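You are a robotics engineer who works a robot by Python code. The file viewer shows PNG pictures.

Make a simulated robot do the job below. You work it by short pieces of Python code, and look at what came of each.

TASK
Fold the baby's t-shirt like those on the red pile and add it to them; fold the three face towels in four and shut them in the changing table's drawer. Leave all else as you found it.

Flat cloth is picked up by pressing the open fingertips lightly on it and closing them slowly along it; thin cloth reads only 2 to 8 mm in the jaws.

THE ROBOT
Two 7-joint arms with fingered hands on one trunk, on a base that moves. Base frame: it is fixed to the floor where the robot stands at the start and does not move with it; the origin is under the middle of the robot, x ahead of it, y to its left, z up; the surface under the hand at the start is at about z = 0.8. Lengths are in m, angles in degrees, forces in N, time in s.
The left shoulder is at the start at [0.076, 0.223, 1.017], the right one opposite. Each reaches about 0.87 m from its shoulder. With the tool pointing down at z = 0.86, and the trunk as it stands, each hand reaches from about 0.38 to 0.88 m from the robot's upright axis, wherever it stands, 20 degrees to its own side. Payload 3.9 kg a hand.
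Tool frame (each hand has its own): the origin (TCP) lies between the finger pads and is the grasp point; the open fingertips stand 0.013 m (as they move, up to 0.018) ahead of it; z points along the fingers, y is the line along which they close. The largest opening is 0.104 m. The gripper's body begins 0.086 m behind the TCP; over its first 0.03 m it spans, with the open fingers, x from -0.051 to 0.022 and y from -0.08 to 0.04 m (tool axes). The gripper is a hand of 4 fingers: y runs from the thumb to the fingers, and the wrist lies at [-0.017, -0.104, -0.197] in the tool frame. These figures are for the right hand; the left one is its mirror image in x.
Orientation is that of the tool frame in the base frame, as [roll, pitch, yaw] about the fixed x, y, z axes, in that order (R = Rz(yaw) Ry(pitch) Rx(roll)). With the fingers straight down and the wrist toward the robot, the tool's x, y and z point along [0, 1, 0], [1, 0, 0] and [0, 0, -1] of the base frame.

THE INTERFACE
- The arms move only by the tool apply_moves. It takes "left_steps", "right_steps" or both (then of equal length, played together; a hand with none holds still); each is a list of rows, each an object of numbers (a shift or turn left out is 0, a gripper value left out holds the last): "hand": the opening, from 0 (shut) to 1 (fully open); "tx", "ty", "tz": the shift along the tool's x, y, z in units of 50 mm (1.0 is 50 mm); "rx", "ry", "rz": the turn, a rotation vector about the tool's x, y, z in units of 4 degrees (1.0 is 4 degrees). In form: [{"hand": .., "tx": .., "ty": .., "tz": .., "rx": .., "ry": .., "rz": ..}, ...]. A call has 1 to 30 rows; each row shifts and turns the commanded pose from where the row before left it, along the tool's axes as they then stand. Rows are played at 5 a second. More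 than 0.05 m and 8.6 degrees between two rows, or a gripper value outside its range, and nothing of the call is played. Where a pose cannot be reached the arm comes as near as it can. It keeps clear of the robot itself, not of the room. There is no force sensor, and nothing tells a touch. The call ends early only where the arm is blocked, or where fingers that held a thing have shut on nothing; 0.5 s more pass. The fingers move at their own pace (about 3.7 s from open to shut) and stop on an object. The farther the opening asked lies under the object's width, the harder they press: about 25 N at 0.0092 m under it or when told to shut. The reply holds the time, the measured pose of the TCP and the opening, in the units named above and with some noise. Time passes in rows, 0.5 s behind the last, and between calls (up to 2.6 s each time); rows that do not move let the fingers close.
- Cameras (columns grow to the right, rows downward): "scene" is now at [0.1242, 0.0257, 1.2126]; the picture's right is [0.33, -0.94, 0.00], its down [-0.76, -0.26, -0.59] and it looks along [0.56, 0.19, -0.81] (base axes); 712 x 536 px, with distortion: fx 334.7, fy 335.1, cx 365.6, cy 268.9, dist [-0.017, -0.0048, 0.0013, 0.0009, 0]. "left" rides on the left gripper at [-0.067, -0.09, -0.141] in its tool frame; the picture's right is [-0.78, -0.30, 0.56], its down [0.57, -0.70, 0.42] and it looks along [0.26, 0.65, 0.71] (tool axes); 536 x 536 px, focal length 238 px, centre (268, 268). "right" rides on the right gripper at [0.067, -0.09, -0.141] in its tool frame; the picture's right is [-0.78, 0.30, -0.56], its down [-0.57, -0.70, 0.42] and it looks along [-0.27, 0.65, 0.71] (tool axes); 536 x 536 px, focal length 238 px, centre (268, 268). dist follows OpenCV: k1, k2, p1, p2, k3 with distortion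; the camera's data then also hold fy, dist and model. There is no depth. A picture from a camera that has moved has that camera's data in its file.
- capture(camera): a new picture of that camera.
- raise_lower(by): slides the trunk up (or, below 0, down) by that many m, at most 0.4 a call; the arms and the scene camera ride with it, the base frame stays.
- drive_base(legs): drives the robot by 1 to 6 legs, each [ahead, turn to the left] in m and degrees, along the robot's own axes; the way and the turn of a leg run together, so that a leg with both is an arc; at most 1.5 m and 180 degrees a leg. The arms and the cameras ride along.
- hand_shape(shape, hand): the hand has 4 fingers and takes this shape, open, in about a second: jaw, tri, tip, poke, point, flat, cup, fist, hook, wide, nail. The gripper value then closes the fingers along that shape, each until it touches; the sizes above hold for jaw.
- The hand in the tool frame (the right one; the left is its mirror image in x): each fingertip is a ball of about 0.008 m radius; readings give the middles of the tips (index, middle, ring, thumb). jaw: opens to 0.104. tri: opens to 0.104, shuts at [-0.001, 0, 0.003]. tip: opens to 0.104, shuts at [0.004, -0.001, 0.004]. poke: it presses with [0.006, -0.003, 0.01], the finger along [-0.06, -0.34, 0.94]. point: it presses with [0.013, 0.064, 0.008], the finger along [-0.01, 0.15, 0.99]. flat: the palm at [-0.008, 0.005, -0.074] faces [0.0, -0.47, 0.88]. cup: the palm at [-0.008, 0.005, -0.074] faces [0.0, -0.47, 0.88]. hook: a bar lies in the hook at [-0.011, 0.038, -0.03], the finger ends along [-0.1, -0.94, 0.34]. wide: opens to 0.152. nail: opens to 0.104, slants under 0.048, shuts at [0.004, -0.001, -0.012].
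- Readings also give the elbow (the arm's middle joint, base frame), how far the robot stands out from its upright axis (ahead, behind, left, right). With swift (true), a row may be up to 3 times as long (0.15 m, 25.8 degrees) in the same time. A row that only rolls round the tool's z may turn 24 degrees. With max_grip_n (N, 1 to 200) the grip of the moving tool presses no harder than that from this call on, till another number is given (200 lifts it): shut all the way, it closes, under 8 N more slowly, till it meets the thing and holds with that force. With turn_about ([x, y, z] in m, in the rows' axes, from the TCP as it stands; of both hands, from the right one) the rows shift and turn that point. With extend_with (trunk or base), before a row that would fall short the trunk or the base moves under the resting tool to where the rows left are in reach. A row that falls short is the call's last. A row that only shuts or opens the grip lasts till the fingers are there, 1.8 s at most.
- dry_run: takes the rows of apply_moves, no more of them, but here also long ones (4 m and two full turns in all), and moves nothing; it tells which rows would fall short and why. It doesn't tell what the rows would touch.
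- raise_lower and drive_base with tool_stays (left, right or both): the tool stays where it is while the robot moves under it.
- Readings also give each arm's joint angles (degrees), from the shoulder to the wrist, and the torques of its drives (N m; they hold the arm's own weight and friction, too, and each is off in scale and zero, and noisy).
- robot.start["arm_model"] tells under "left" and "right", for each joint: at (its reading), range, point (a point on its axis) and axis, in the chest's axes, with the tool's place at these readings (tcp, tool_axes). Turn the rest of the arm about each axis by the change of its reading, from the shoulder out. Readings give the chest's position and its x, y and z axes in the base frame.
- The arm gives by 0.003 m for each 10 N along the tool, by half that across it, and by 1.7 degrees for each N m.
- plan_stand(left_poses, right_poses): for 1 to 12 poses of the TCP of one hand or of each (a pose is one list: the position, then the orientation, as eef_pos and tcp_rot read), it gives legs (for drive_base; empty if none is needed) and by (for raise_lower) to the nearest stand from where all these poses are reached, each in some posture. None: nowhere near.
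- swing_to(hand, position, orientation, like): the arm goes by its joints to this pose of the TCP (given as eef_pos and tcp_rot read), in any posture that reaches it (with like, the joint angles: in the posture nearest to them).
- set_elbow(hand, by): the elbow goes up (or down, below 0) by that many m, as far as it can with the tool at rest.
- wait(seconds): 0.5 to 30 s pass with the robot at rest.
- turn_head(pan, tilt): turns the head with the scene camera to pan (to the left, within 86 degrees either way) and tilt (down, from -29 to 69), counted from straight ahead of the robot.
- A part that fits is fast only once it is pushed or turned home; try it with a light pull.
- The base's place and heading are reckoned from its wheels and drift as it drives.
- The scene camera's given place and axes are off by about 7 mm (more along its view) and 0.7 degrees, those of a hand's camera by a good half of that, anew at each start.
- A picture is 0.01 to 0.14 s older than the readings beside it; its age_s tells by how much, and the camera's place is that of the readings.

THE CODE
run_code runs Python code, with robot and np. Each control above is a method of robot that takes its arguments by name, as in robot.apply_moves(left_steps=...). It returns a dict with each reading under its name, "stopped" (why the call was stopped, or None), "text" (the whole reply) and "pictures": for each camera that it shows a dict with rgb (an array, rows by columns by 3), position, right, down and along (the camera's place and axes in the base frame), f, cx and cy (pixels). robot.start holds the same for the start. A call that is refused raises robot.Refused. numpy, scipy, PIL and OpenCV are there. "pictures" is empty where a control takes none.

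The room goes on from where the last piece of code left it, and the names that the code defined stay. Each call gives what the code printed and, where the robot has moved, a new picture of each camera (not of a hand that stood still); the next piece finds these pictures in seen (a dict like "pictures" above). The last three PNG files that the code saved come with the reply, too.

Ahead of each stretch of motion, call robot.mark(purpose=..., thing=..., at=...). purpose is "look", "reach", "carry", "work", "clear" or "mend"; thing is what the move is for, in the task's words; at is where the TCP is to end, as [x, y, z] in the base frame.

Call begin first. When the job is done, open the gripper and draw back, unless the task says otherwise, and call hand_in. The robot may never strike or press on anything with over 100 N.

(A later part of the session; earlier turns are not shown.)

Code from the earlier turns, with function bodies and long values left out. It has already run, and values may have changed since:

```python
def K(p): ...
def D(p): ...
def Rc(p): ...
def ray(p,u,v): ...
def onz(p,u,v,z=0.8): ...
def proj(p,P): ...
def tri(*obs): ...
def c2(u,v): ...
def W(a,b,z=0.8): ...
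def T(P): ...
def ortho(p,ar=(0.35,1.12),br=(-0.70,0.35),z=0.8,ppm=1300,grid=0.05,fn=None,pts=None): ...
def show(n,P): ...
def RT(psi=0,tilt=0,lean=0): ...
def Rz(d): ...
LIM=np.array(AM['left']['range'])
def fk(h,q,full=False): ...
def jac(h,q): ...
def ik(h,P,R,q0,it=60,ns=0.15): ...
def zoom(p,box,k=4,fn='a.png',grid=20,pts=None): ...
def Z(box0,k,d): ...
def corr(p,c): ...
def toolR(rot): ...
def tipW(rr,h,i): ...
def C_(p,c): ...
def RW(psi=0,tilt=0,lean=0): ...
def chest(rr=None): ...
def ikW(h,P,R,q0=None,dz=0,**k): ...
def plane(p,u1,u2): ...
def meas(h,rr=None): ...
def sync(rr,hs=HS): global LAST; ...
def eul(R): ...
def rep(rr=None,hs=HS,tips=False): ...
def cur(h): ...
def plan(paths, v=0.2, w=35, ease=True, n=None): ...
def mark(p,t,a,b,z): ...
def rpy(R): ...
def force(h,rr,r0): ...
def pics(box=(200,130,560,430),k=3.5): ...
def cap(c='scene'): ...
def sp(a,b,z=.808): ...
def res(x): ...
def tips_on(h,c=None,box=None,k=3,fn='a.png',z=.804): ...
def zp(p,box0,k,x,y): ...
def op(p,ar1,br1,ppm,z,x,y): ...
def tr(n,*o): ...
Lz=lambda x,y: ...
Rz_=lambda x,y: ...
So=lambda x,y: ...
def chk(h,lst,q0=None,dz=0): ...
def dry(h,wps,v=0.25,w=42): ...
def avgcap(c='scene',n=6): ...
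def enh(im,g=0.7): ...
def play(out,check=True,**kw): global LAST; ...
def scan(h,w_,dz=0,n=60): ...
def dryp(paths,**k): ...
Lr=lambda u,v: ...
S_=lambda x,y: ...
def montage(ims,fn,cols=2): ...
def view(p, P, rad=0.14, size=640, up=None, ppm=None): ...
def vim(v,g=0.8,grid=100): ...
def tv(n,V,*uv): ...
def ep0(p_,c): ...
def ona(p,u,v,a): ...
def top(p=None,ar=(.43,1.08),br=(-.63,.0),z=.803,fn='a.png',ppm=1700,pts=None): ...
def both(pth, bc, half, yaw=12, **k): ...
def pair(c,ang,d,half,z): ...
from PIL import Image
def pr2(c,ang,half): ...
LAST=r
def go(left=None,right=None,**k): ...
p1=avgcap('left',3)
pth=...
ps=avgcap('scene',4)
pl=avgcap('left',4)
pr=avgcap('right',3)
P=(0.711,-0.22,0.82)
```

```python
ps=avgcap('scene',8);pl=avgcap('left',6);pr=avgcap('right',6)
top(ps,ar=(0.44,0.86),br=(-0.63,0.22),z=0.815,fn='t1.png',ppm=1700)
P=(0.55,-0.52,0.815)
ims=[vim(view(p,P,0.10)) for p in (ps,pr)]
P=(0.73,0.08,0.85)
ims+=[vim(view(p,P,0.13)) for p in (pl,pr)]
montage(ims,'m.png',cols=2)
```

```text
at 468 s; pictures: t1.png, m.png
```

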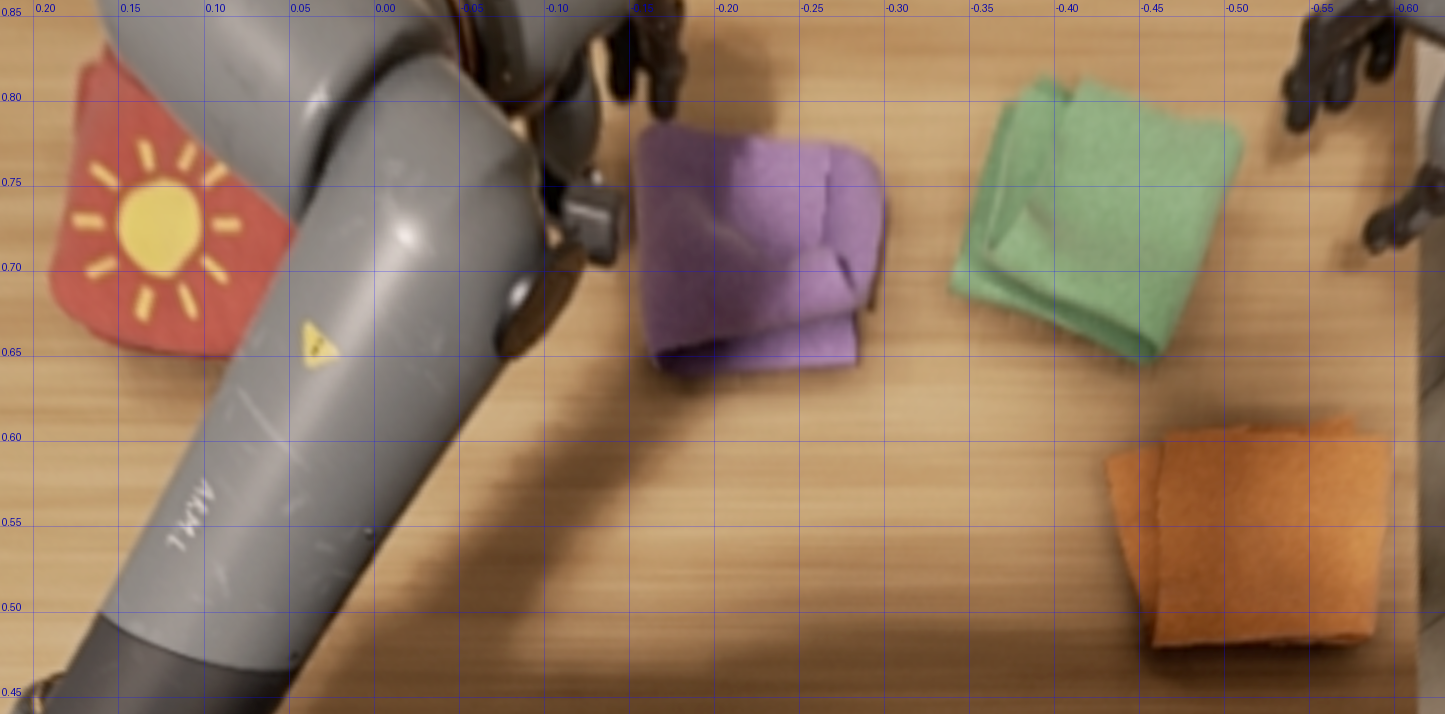

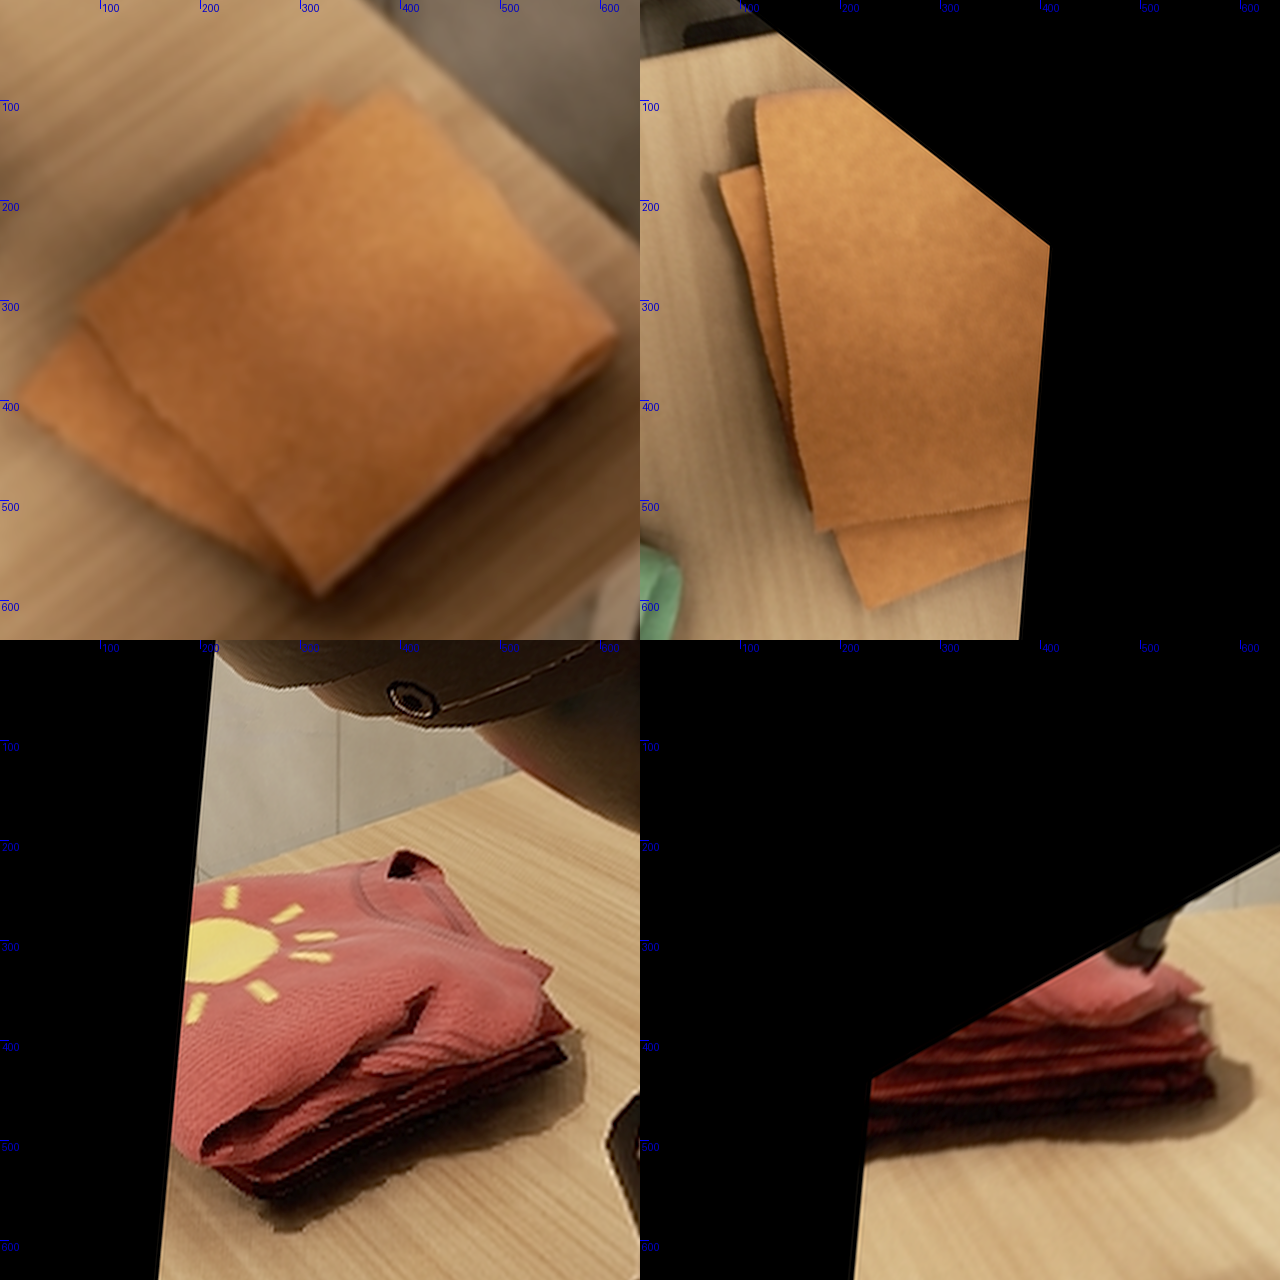

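```python
print({k:LAST[k] for k in ['stands out','robot x, y, heading','trunk travel left (down, up)']})
robot.mark(purpose='look',thing='floor behind the robot',at=[round(float(x),3) for x in LAST['left_eef_pos']])
r=robot.turn_head(pan=-85,tilt=58);LAST=r
p=avgcap('scene',3)
top(p,ar=(-0.9,0.7),br=(-1.3,0.3),z=0.0,fn='t1.png',ppm=560)
```

```text
{'stands out': [0.6, 0.24, 0.42, 0.56], 'robot x, y, heading': [0.212, -0.2158, 17.4], 'trunk travel left (down, up)': [-0.708, 0.232]}
at 470 s; pictures: scene, t1.png
```

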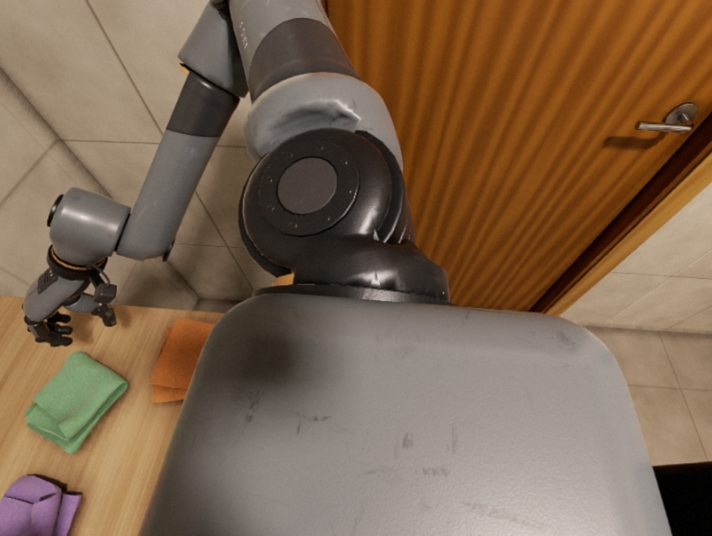

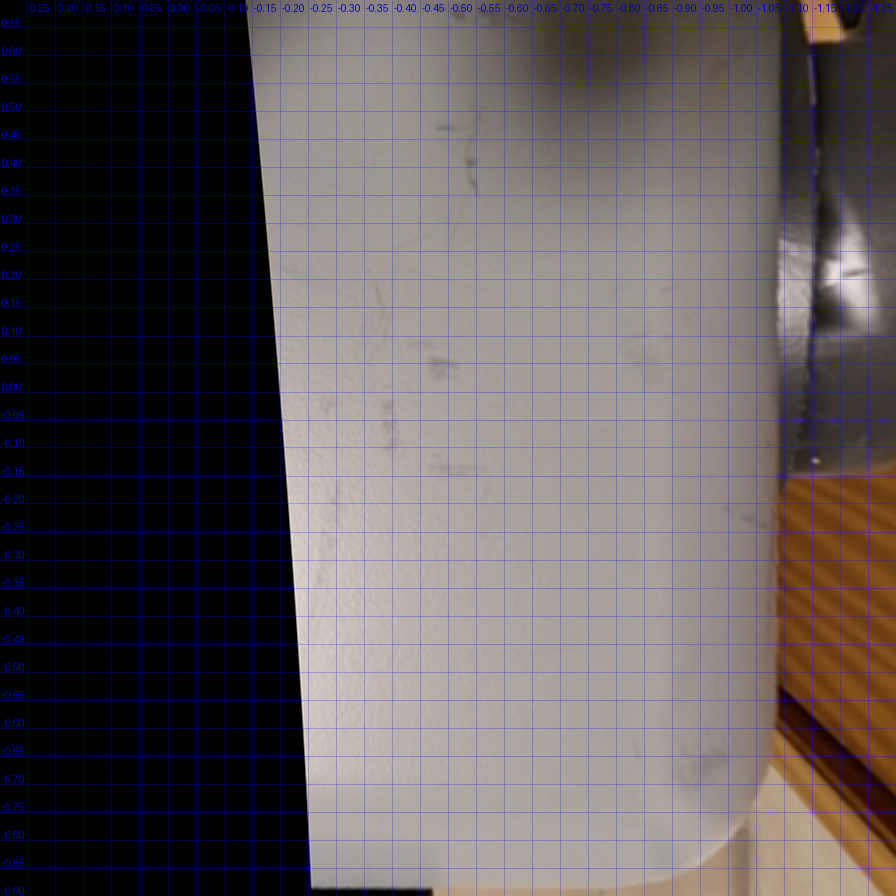

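```python
DA=0.17
def sh(lst): return [(w[0]+DA,*w[1:]) for w in lst]
def chk2(h,lst,q0,dz):
    for w_ in lst:
        q0,e,m,pts=ikW(h,W(w_[0]+DA,*w_[1:3]),RW(*w_[3:6]),q0,dz=dz);print(' ',h[0],w_,q0.round(0),round(e,3),round(m),'elb',(pts[3]-[DA,0,0]).round(2),'wr',(pts[5]-[DA,0,0]).round(2))
    return q0
ql=np.array(LAST['left_joint angles']);qr=np.array(LAST['right_joint angles'])
print(LIM)
for dz in (0,-0.08):
    print('dz',dz)
    q=chk2('left',[(0.40,-0.08,0.90,-10,30,0),(0.36,-0.03,0.78,0,60,0),(0.39,-0.02,0.725,0,75,0),(0.45,-0.02,0.717,0,75,0),(0.30,-0.02,0.717,0,72,0),(0.16,-0.02,0.717,0,65,0),(0.12,-0.02,0.74,0,60,0),(0.16,-0.05,0.86,0,30,0),(0.45,-0.15,0.92,0,10,0),(0.67,-0.225,0.815,0,8,0),(0.37,0.08,0.92,0,10,0),(0.29,0.08,0.70,0,-5,0)],ql,dz)
    q=chk2('right',[(0.50,-0.53,0.815,0,8,0),(0.37,-0.15,0.93,0,10,0),(0.29,-0.15,0.70,0,-5,0),(0.68,-0.41,0.815,-17,8,0)],np.array([30,50,-50,120,10,-60,60.]),dz)
```

```text
[[ -66.  170.]
 [ -23.  147.]
 [-147.  147.]
 [   2.  144.]
 [-164.  164.]
 [-115.  115.]
 [-172.  172.]]
dz 0
  l (0.4, -0.08, 0.9, -10, 30, 0) [-34.  33. -25. 129. -31. -25.  49.] 0.0 15 elb [-0.11  0.09  1.04] wr [ 0.22 -0.03  1.02]
  l (0.36, -0.03, 0.78, 0, 60, 0) [-39.   2. -13.  92.   1.  42.  -4.] 0.0 25 elb [-0.13 -0.06  1.01] wr [ 0.14 -0.01  0.79]
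  l (0.39, -0.02, 0.725, 0, 75, 0) [-15.   9. -23.  55.  21.  75. -10.] 0.0 32 elb [-0.01 -0.01  0.97] wr [ 0.17 -0.    0.68]
  l (0.45, -0.02, 0.717, 0, 75, 0) [ -2.  10. -29.  44.  32.  76. -12.] 0.0 33 elb [ 0.05 -0.01  0.97] wr [ 0.23 -0.    0.67]
  l (0.3, -0.02, 0.717, 0, 72, 0) [-25.  18. -34.  65.  30.  79. -16.] 0.0 36 elb [-0.07  0.02  0.99] wr [ 0.08 -0.    0.68]
  l (0.16, -0.02, 0.717, 0, 65, 0) [-39.  28. -45.  74.  36.  85. -22.] 0.0 27 elb [-0.14  0.05  1.04] wr [-0.06 -0.    0.71]
  l (0.12, -0.02, 0.74, 0, 60, 0) [-40.  42. -58.  88.  49.  87. -32.] 0.0 26 elb [-0.14  0.11  1.08] wr [-0.1  -0.    0.75]
  l (0.16, -0.05, 0.86, 0, 30, 0) [-31.  84. -70. 144.  98.  75. -67.] 0.067 0 elb [-0.03  0.23  1.21] wr [-0.04 -0.01  0.96]
  l (0.45, -0.15, 0.92, 0, 10, 0) [ -13.    1.   -8.  131.  164.   71. -172.] 0.097 0 elb [-0.   -0.05  0.97] wr [ 0.32 -0.13  1.09]
  l (0.67, -0.225, 0.815, 0, 8, 0) [  31.   -8.    6.   63.  164.   47. -170.] 0.012 0 elb [ 0.21 -0.1   1.02] wr [ 0.54 -0.21  0.99]
  l (0.37, 0.08, 0.92, 0, 10, 0) [ -49.   30.   41.  144.  164.   69. -172.] 0.649 0 elb [-0.17  0.09  1.1 ] wr [0.17 0.14 1.12]
  l (0.29, 0.08, 0.7, 0, -5, 0) [  51.   80. -115.  113.  164.   35.  -60.] 0.024 0 elb [0.17 0.21 1.23] wr [0.21 0.1  0.9 ]
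  r (0.5, -0.53, 0.815, 0, 8, 0) [  7.  57. -46. 108.   1. -44.  68.] 0.0 36 elb [ 0.08 -0.73  1.09] wr [ 0.37 -0.55  1.  ]
  r (0.37, -0.15, 0.93, 0, 10, 0) [ 10.  -2. -68. 105. -36. -93.  64.] 0.0 21 elb [ 0.1  -0.45  0.97] wr [ 0.23 -0.17  1.11]
  r (0.29, -0.15, 0.7, 0, -5, 0) [  3.   2. -74.  80. -29. -72.  82.] 0.0 25 elb [ 0.06 -0.47  0.97] wr [ 0.2  -0.17  0.9 ]
  r (0.68, -0.41, 0.815, -17, 8, 0) [ 37.  16. -44.  60.  -5. -56.  70.] 0.0 39 elb [ 0.24 -0.53  1.04] wr [ 0.55 -0.39  1.  ]
dz -0.08
  l (0.4, -0.08, 0.9, -10, 30, 0) [-30.  47. -24. 143. -24. -38.  54.] 0.0 1 elb [-0.08  0.15  0.99] wr [ 0.22 -0.03  1.02]
  l (0.36, -0.03, 0.78, 0, 60, 0) [-47.   0. -14. 110.  -6.  32.   1.] 0.0 19 elb [-0.16 -0.07  0.96] wr [ 0.14 -0.01  0.79]
  l (0.39, -0.02, 0.725, 0, 75, 0) [-28.  12. -20.  84.  17.  59. -12.] 0.0 35 elb [-0.08 -0.01  0.91] wr [ 0.17 -0.    0.68]
  l (0.45, -0.02, 0.717, 0, 75, 0) [-17.  15. -24.  78.  28.  58. -17.] 0.0 38 elb [-0.03  0.02  0.9 ] wr [ 0.23 -0.    0.67]
  l (0.3, -0.02, 0.717, 0, 72, 0) [-37.  28. -34.  93.  35.  68. -24.] 0.0 29 elb [-0.13  0.06  0.95] wr [ 0.08 -0.    0.68]
  l (0.16, -0.02, 0.717, 0, 65, 0) [-41.  49. -57. 101.  50.  86. -37.] 0.0 25 elb [-0.13  0.14  1.02] wr [-0.06 -0.    0.71]
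  l (0.12, -0.02, 0.74, 0, 60, 0) [-39.  60. -69. 111.  57.  92. -45.] 0.0 23 elb [-0.11  0.17  1.05] wr [-0.1  -0.    0.75]
  l (0.16, -0.05, 0.86, 0, 30, 0) [-31. 123. -71. 144.  99.  86. -56.] 0.387 0 elb [0.06 0.21 1.3 ] wr [-0.03  0.17  0.96]
  l (0.45, -0.15, 0.92, 0, 10, 0) [-65.  97.  92. 144. 164. 111. -95.] 1.063 0 elb [0.   0.23 1.26] wr [0.27 0.01 1.28]
  l (0.67, -0.225, 0.815, 0, 8, 0) [-66. 147.  84. 121. 164.  79. -78.] 0.867 0 elb [0.21 0.12 1.32] wr [ 0.39 -0.16  1.21]
  l (0.37, 0.08, 0.92, 0, 10, 0) [ 11. -23.  65. 144.  29. -98. -48.] 0.157 0 elb [ 0.1  -0.14  0.9 ] wr [0.15 0.18 1.04]
  l (0.29, 0.08, 0.7, 0, -5, 0) [-38.   9.   3. 127.  17. -59.  -9.] 0.0 17 elb [-0.13 -0.02  0.93] wr [0.2 0.1 0.9]
  r (0.5, -0.53, 0.815, 0, 8, 0) [  9.  66. -41. 121.  11. -52.  66.] 0.0 23 elb [ 0.09 -0.75  1.04] wr [ 0.37 -0.55  1.  ]
  r (0.37, -0.15, 0.93, 0, 10, 0) [  19.   -6.  -66.  112.  -31. -105.   60.] 0.0 10 elb [ 0.14 -0.43  0.91] wr [ 0.23 -0.17  1.11]
  r (0.29, -0.15, 0.7, 0, -5, 0) [  1.   2. -72.  94. -29. -83.  73.] 0.0 25 elb [ 0.05 -0.47  0.88] wr [ 0.2  -0.17  0.9 ]
  r (0.68, -0.41, 0.815, -17, 8, 0) [ 37.  16. -36.  72.  -4. -68.  61.] 0.0 39 elb [ 0.24 -0.54  0.96] wr [ 0.55 -0.39  1.  ]
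at 470 s; pictures: none, as the robot has not moved
```

```python
r=robot.turn_head(pan=12,tilt=56);LAST=r
mark('reach','drawer handle',0.49,-0.17,0.95)
r=robot.drive_base(legs=[[-0.17,0]]);sync(r);print(r['stopped'],r['robot x, y, heading'],T(r['chest position']).round(3))
rep()
ps=avgcap('scene',8)
Image.fromarray(ps['rgb']).resize((1424,1072),Image.LANCZOS).save('sc2.png')
top(ps,ar=(0.40,0.88),br=(-0.66,0.28),z=0.803,fn='t1.png',ppm=1400)
```

```text
None [0.0465, -0.269, 17.3] [-0.033 -0.271  1.255]
l t473.6 [ 0.4904 -0.17    0.9488] [-22.1   6.1  -0.1] err [0. 0. 0.] w 0.0453 q [ 10  29 -30 125  15 -74  24] tau [11.8, 0.74, 7.17, 6.74, -0.72, 0.44, 0.03] elb [0.11 0.08 1.  ]
r t473.6 [ 0.5006 -0.5207  0.9387] [29.9  5.9 -0.2] err [0. 0. 0.] w 0.0471 q [  79   90 -116  120   18  -12   73] tau [15.12, 3.57, 10.93, 0.44, -0.55, 0.32, 0.14] elb [ 0.16 -0.76  1.32]
at 474 s; pictures: scene, right, left, sc2.png, t1.png
```

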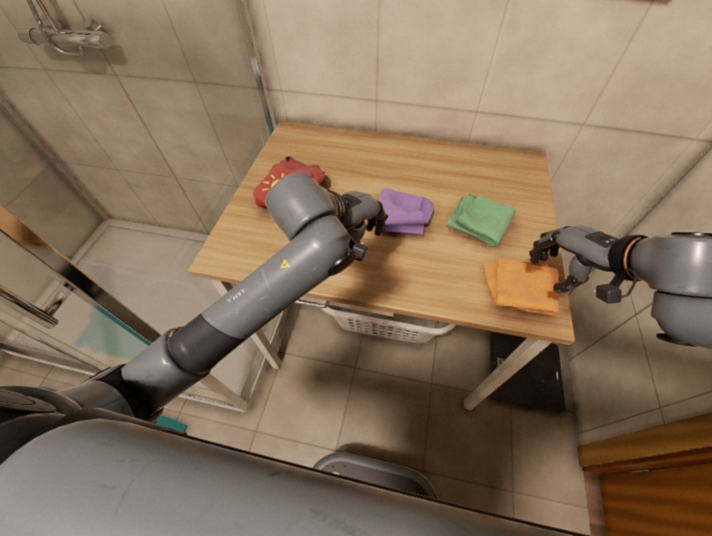

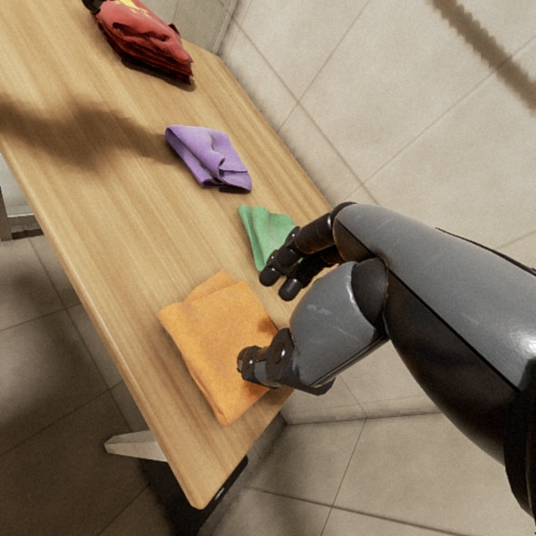

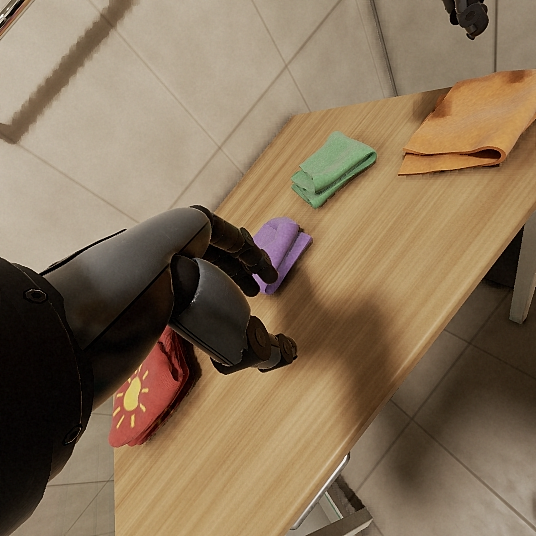

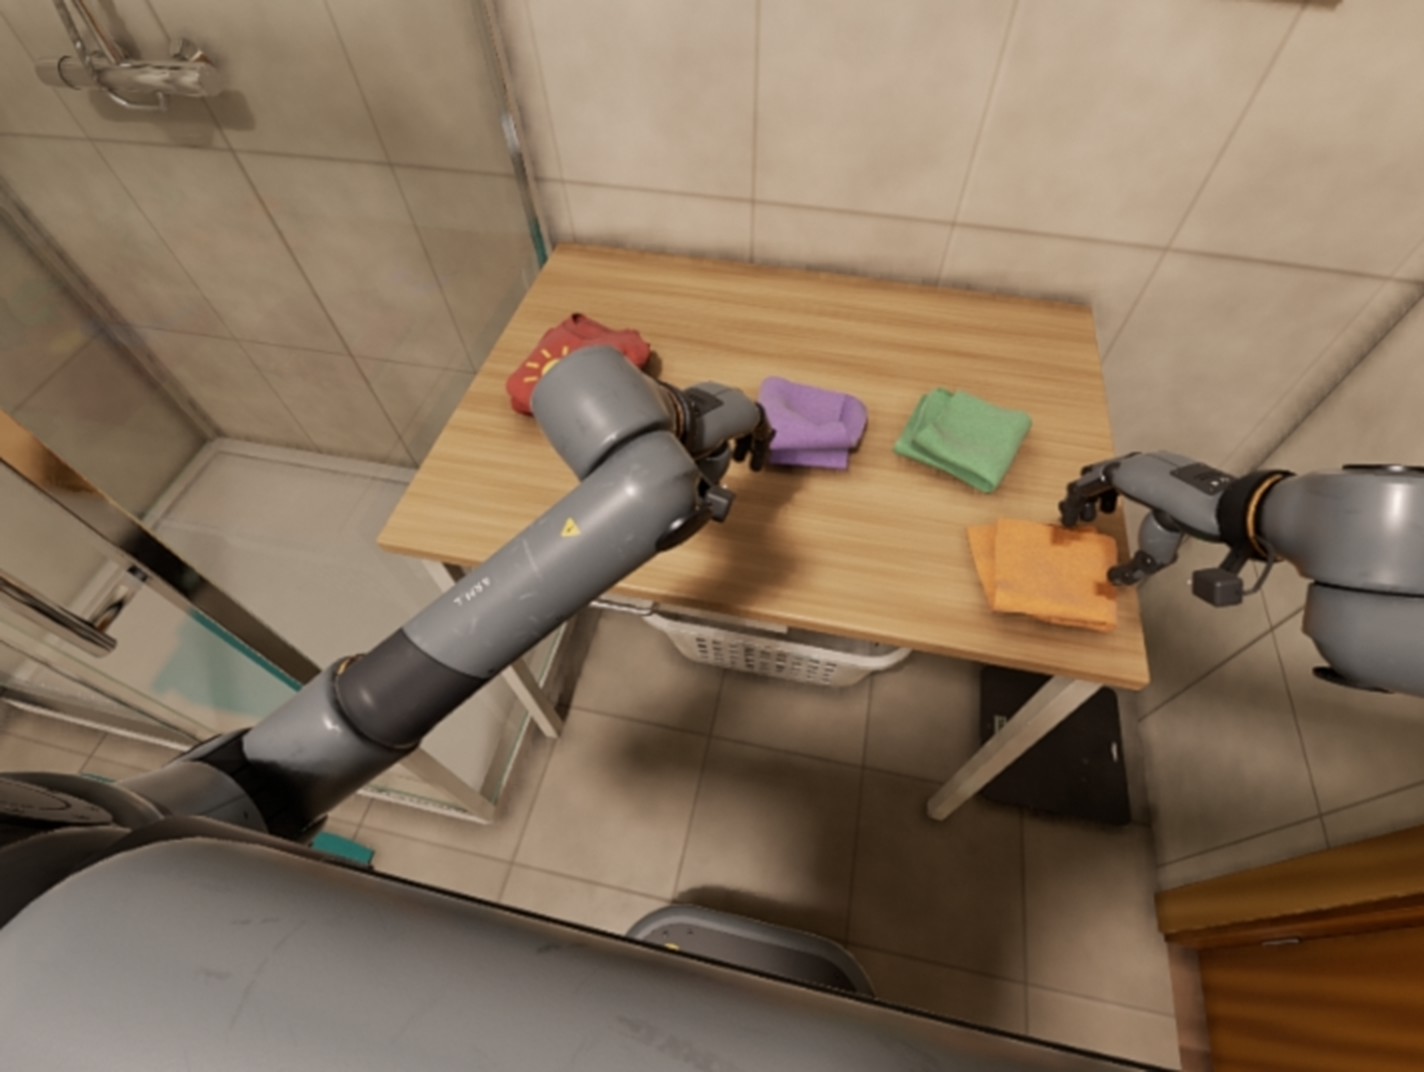

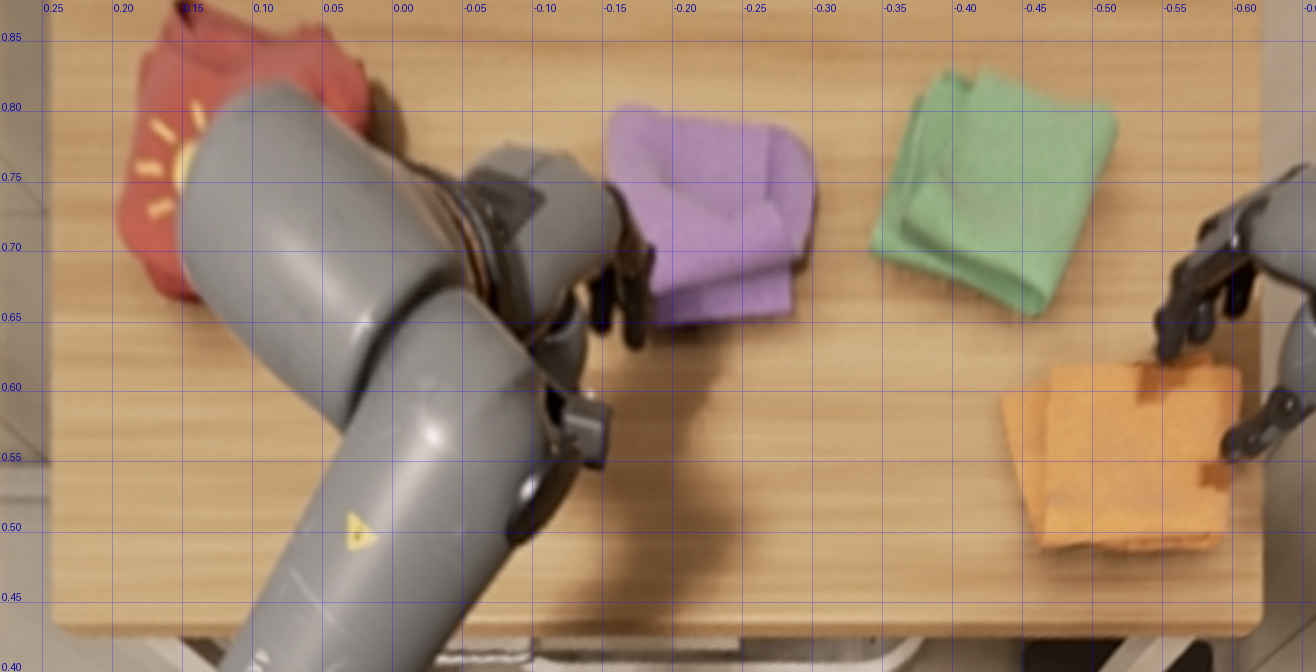

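```python
pth=[(0.41,-0.11,0.93,-13,26,0,0.42),(0.35,-0.045,0.83,-2,55,0,0.36),(0.375,-0.021,0.725,0,75,0,0.32)]
chk('left',pth,q0=np.array(LAST['left_joint angles']))
mark('reach','drawer handle',*pth[-1][:3])
go(left=pth,v=0.16,w=35)
rep(hs=('left',))
ps=avgcap('scene',6);pl=avgcap('left',6);pr=avgcap('right',4)
P=(0.45,-0.02,0.717)
vs,vl,vr=[view(p,P,0.10) for p in (ps,pl,pr)]
montage([vim(v) for v in (vs,vl,vr)],'m.png',cols=3)
```

```text
l (0.41, -0.11, 0.93, -13, 26, 0, 0.42) [-24.  40. -30. 135. -21. -39.  47.] 0.0 9 elb [-0.06  0.12  1.04] wr [ 0.24 -0.05  1.06]
l (0.35, -0.045, 0.83, -2, 55, 0, 0.36) [-48.   0. -15. 108.  -8.  29.   2.] 0.0 18 elb [-0.16 -0.07  1.04] wr [ 0.13 -0.02  0.86]
l (0.375, -0.021, 0.725, 0, 75, 0, 0.32) [-17.   9. -22.  56.  19.  75. -10.] 0.0 32 elb [-0.02 -0.02  0.97] wr [ 0.16 -0.    0.67]
l t476.9 [ 0.3733 -0.0207  0.7268] [ 0.2 75.4 -0.4] err [-1.7  0.3  1.8] w 0.0327 q [-17   9 -22  56  19  76 -10] tau [2.18, -0.17, 1.45, 4.14, -0.45, 0.76, 0.06] elb [-0.03 -0.02  0.97]
at 477 s; pictures: scene, right, left, m.png
```

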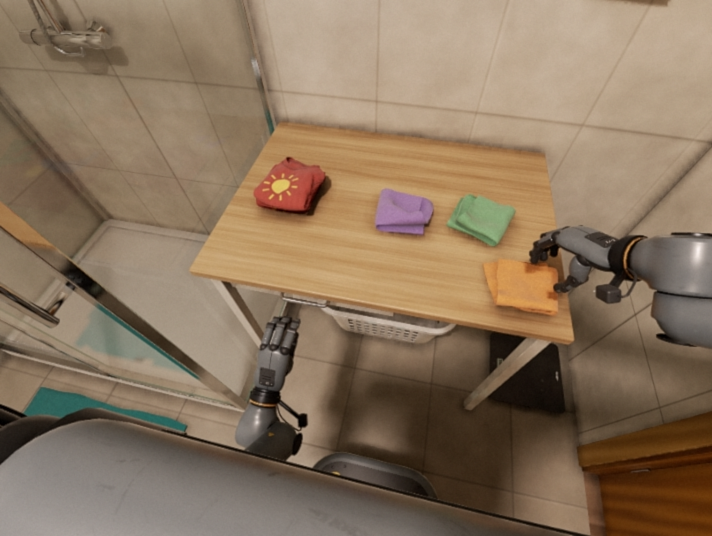

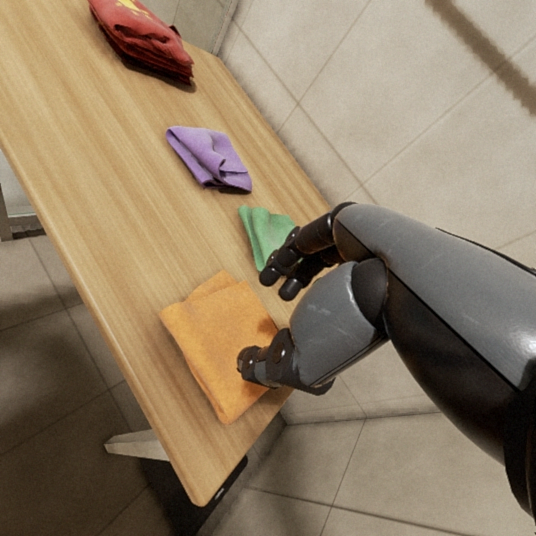

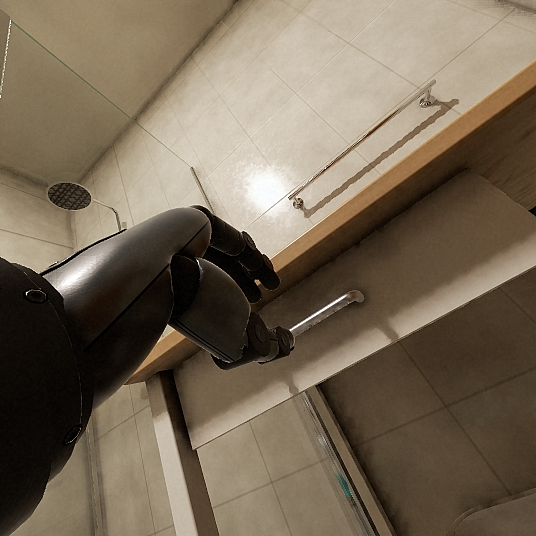

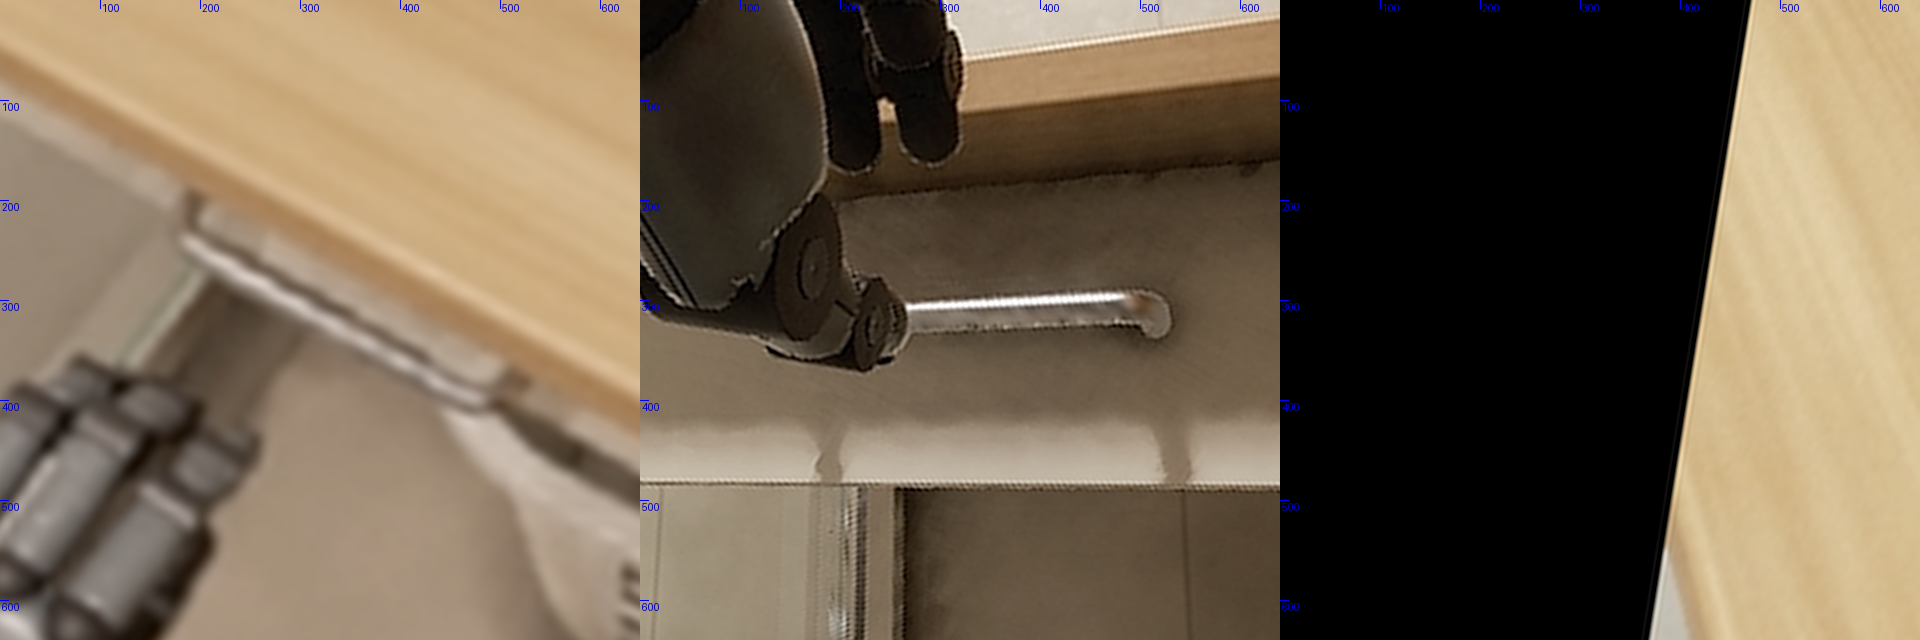

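```python
V=[vs,vl]
B=tv('bar right end',V,(485,402),(497,306))
Pb=tv('post base',V,(520,378),(515,322))
for nm,uv in [('front top',(450,172)),('front bottom',(450,484)),('post',(515,322))]:
    print(nm,[ (a_,T(ona(vl,*uv,a_)).round(4)) for a_ in (0.475,0.485)])
for nm,uv in [('top edge',(450,43)),('under edge',(450,96))]: print(nm,T(ona(vl,*uv,0.437)).round(4))
print('left end',T(onz(vs,185,240,B[2])).round(4),'right end',T(onz(vs,487,405,B[2])).round(4))
print('corners', T(ona(pl,470,170,0.48)).round(3),T(ona(pl,193,449,0.48)).round(3),T(ona(pl,173,372,0.48)).round(3))
```

```text
bar right end [ 0.4525 -0.0764  0.7185] [0.0023 0.0023]
post base [ 0.4669 -0.0806  0.716 ] [0.0021 0.0021]
front top [(0.475, array([ 0.4344, -0.201 ,  0.771 ])), (0.485, array([ 0.4442, -0.2031,  0.774 ]))]
front bottom [(0.475, array([ 0.4353, -0.1981,  0.666 ])), (0.485, array([ 0.4451, -0.2002,  0.666 ]))]
post [(0.475, array([ 0.4286, -0.2191,  0.718 ])), (0.485, array([ 0.4381, -0.2221,  0.72  ]))]
top edge [ 0.3967 -0.1942  0.797 ]
under edge [ 0.3967 -0.1942  0.78  ]
left end [0.4505 0.0315 0.7185] right end [ 0.4519 -0.0798  0.7185]
corners [ 0.386 -0.37   0.766] [0.518 0.043 0.667] [0.518 0.044 0.767]
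at 477 s; pictures: none, as the robot has not moved
```

```python
def onA(p,u,v,a):
    o,d=ray(p,u,v);o2=T(o);d2=T(o+d)-o2;return o2+d2*(a-o2[0])/d2[0]
for nm,uv in [('front top',(450,172)),('front bottom',(450,484)),('post',(515,322))]:
    print(nm,[ onA(vl,*uv,a_).round(4) for a_ in (0.47,0.48,0.49)])
for nm,uv in [('top edge',(450,43)),('under edge',(450,96))]: print(nm,onA(vl,*uv,0.437).round(4))
print('bar',[onA(vl,400,uv,0.452).round(4) for uv in (296,312,328)])
print('corners', onA(pl,470,170,0.48).round(3),onA(pl,193,449,0.48).round(3),onA(pl,173,372,0.48).round(3))
print([T(tipW(LAST,'left',i)).round(4) for i in range(4)])
zoom(pl,(250,250,400,380),5,'z.png',grid=0)
```

```text
front top [array([ 0.47  , -0.0595,  0.7688]), array([ 0.48  , -0.0584,  0.7726]), array([ 0.49  , -0.0573,  0.7763])]
front bottom [array([ 0.47  , -0.0565,  0.6666]), array([ 0.48  , -0.0553,  0.6664]), array([ 0.49  , -0.0541,  0.6662])]
post [array([ 0.47  , -0.0785,  0.7169]), array([ 0.48  , -0.0781,  0.7187]), array([ 0.49  , -0.0777,  0.7205])]
top edge [ 0.437  -0.0643  0.7971]
under edge [ 0.437  -0.0638  0.7801]
bar [array([ 0.452 , -0.045 ,  0.7236]), array([ 0.452 , -0.045 ,  0.7186]), array([ 0.452 , -0.0449,  0.7136])]
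corners [ 0.48  -0.235  0.766] [0.48  0.199 0.667] [0.48  0.2   0.767]
[array([ 0.3829, -0.0302,  0.7492]), array([ 0.3832, -0.0098,  0.7493]), array([0.3793, 0.0115, 0.751 ]), array([ 0.3695, -0.0207,  0.7014])]
at 477 s; pictures: z.png
```

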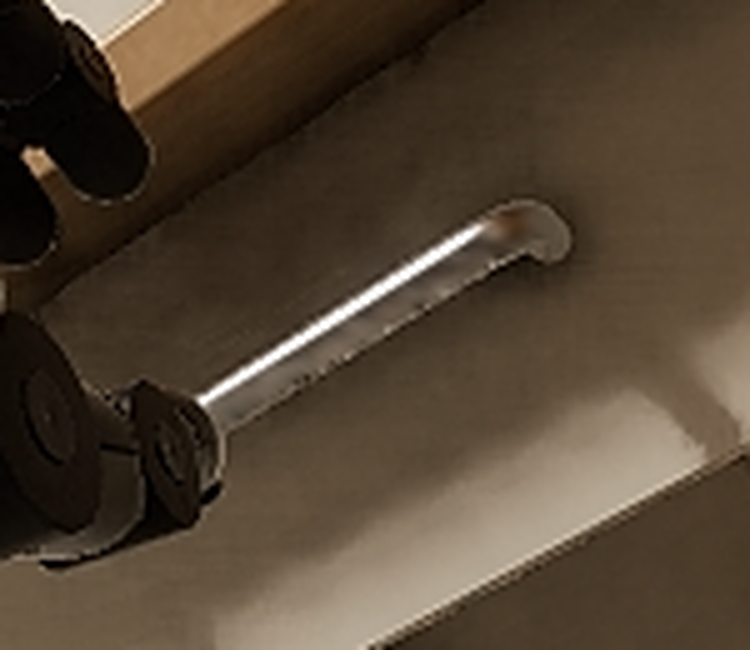

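```python
pth=[(0.415,-0.027,0.7175,0,79,0,0.24),(0.456,-0.027,0.717,0,80,0,0.24)]
chk('left',pth,q0=np.array(LAST['left_joint angles']))
mark('reach','drawer handle',*pth[-1][:3])
go(left=pth,v=0.06)
rep(hs=('left',))
p1=avgcap('left',3)
go(left=[(None,None,None,None,None,None,0.0)],n=5,ease=False,max_grip_n=35)
rep(hs=('left',))
p2=avgcap('left',3);p3=avgcap('scene',3)
P=(0.45,-0.027,0.725)
montage([vim(view(p,P,0.07)) for p in (p1,p2,p3)],'m.png',cols=3)
```

```text
l (0.415, -0.027, 0.7175, 0, 79, 0, 0.24) [ -3.   9. -31.  39.  31.  85. -11.] 0.0 30 elb [ 0.05 -0.02  0.97] wr [ 0.2  -0.01  0.65]
l (0.456, -0.027, 0.717, 0, 80, 0, 0.24) [ 12.   9. -55.  22.  59.  93. -11.] 0.0 20 elb [ 0.12 -0.03  0.98] wr [ 0.24 -0.01  0.65]
l t478.9 [ 0.4514 -0.0278  0.7183] [-0.  80.2 -0. ] err [-4.6 -0.8  1.3] w 0.0231 q [ 11   4 -34  17  37  93  -7] tau [12.37, 1.62, 1.34, 3.13, -0.15, 0.87, 0.06] elb [ 0.12 -0.05  0.97]
l t480.6 [ 0.4532 -0.0275  0.7174] [ 1.  79.9 -1.1] err [-2.8 -0.5  0.4] w 0.0096 q [ 11   4 -34  17  37  92  -7] tau [13.93, 0.89, 1.1, 4.93, -0.71, 2.05, 0.12] elb [ 0.12 -0.05  0.98]
at 481 s; pictures: scene, left, m.png
```

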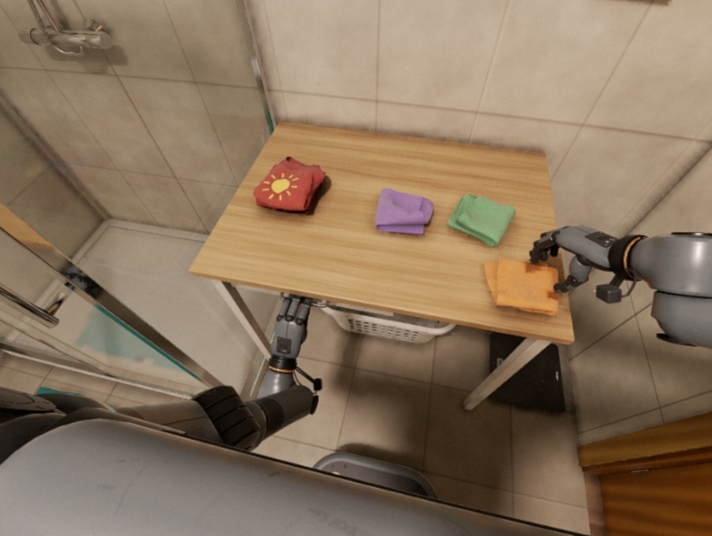

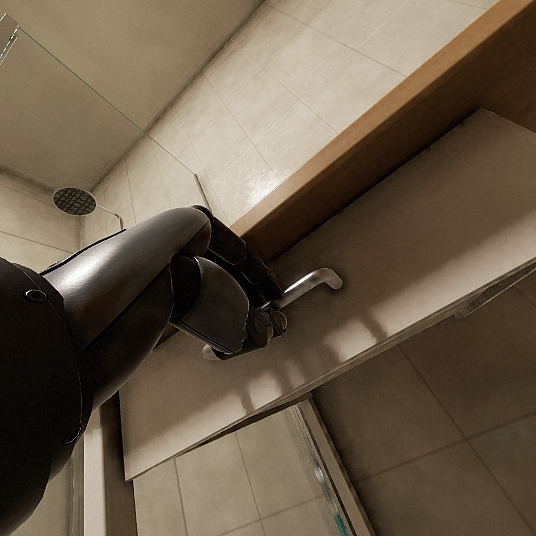

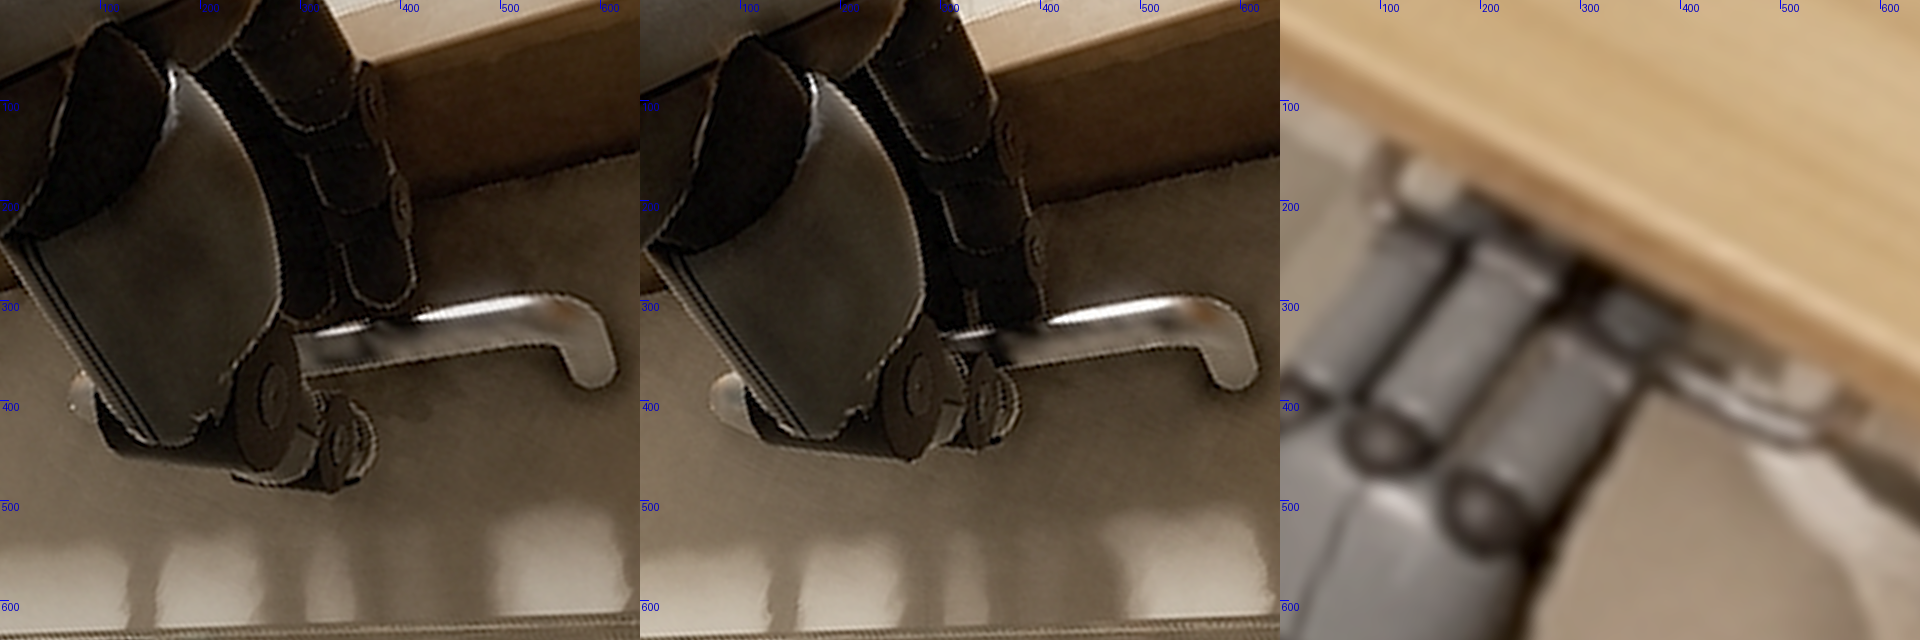

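```python
mark('work','drawer',0.255,-0.027,0.717)
go(left=[(0.42,-0.027,0.717,0,79,0),(0.255,-0.027,0.717,0,73,0)],v=0.08)
rep(hs=('left',))
ps=avgcap('scene',6)
top(ps,ar=(0.15,0.50),br=(-0.32,0.28),z=0.77,fn='t1.png',ppm=1600)
```

```text
l t483.8 [ 0.2609 -0.0268  0.7176] [ 0.1 73.5 -0.4] err [5.9 0.2 0.6] w 0.0084 q [-30  13 -29  62  21  83 -12] tau [-9.1, 1.68, -0.13, 1.92, -0.47, 2.01, 0.28] elb [-0.09 -0.    1.  ]
at 484 s; pictures: scene, left, t1.png
```

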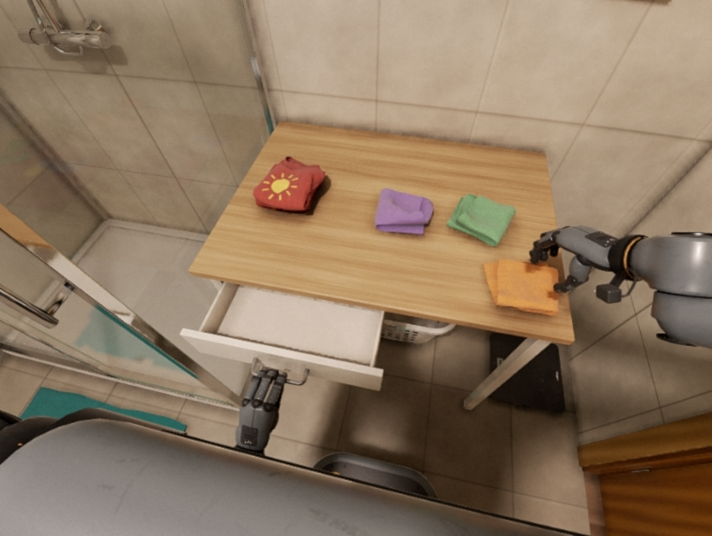

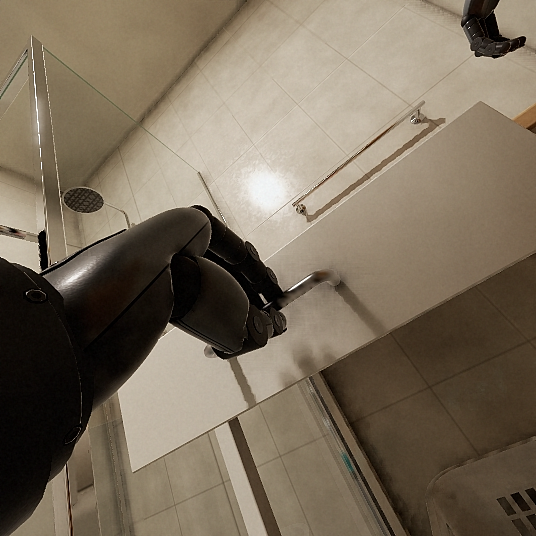

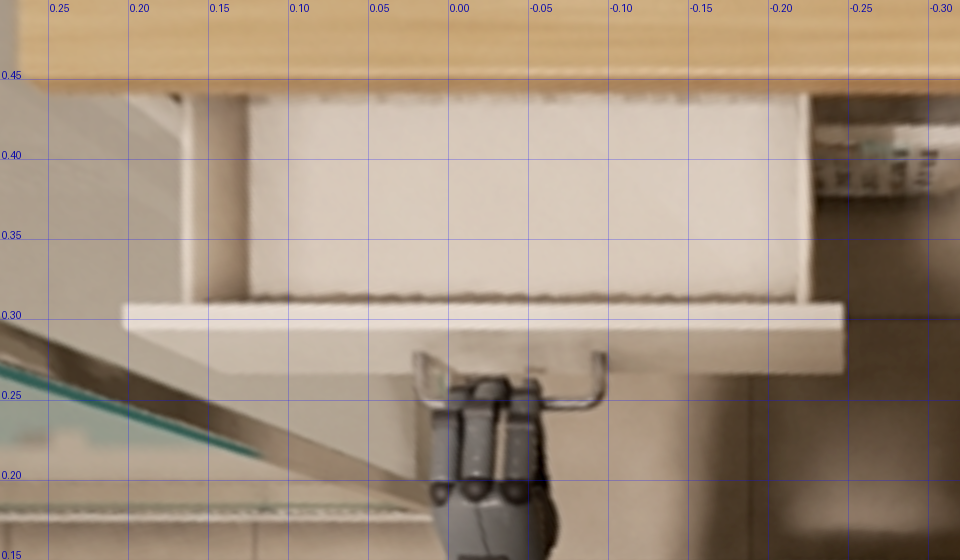

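```python
for a_ in (0.215,0.175):
    mark('work','drawer',a_,-0.027,0.717)
    go(left=[(a_,-0.027,0.717,0,70 if a_>0.2 else 68,0)],v=0.05)
    rep(hs=('left',))
    if T(LAST['left_eef_pos'])[0]-a_>0.010: print('stop reached');break
ps=avgcap('scene',6)
top(ps,ar=(0.10,0.50),br=(-0.32,0.28),z=0.77,fn='t1.png',ppm=1600)
top(ps,ar=(0.10,0.55),br=(-0.32,0.28),z=0.68,fn='t2.png',ppm=1600)
```

```text
l t485.3 [ 0.2215 -0.0268  0.718 ] [ 0.1 70.9 -0.3] err [6.5 0.2 1. ] w 0.0081 q [-35  15 -30  66  21  83 -13] tau [-13.04, 2.24, -0.64, 1.71, -0.45, 1.77, 0.27] elb [-0.12  0.    1.01]
l t486.9 [ 0.1809 -0.0272  0.718 ] [-0.6 68.6  0.3] err [ 5.9 -0.2  1. ] w 0.0078 q [-40  16 -31  68  20  84 -13] tau [-14.46, 1.78, -1.52, 0.86, -0.37, 1.68, 0.29] elb [-0.14  0.    1.03]
at 487 s; pictures: scene, left, t1.png, t2.png
```

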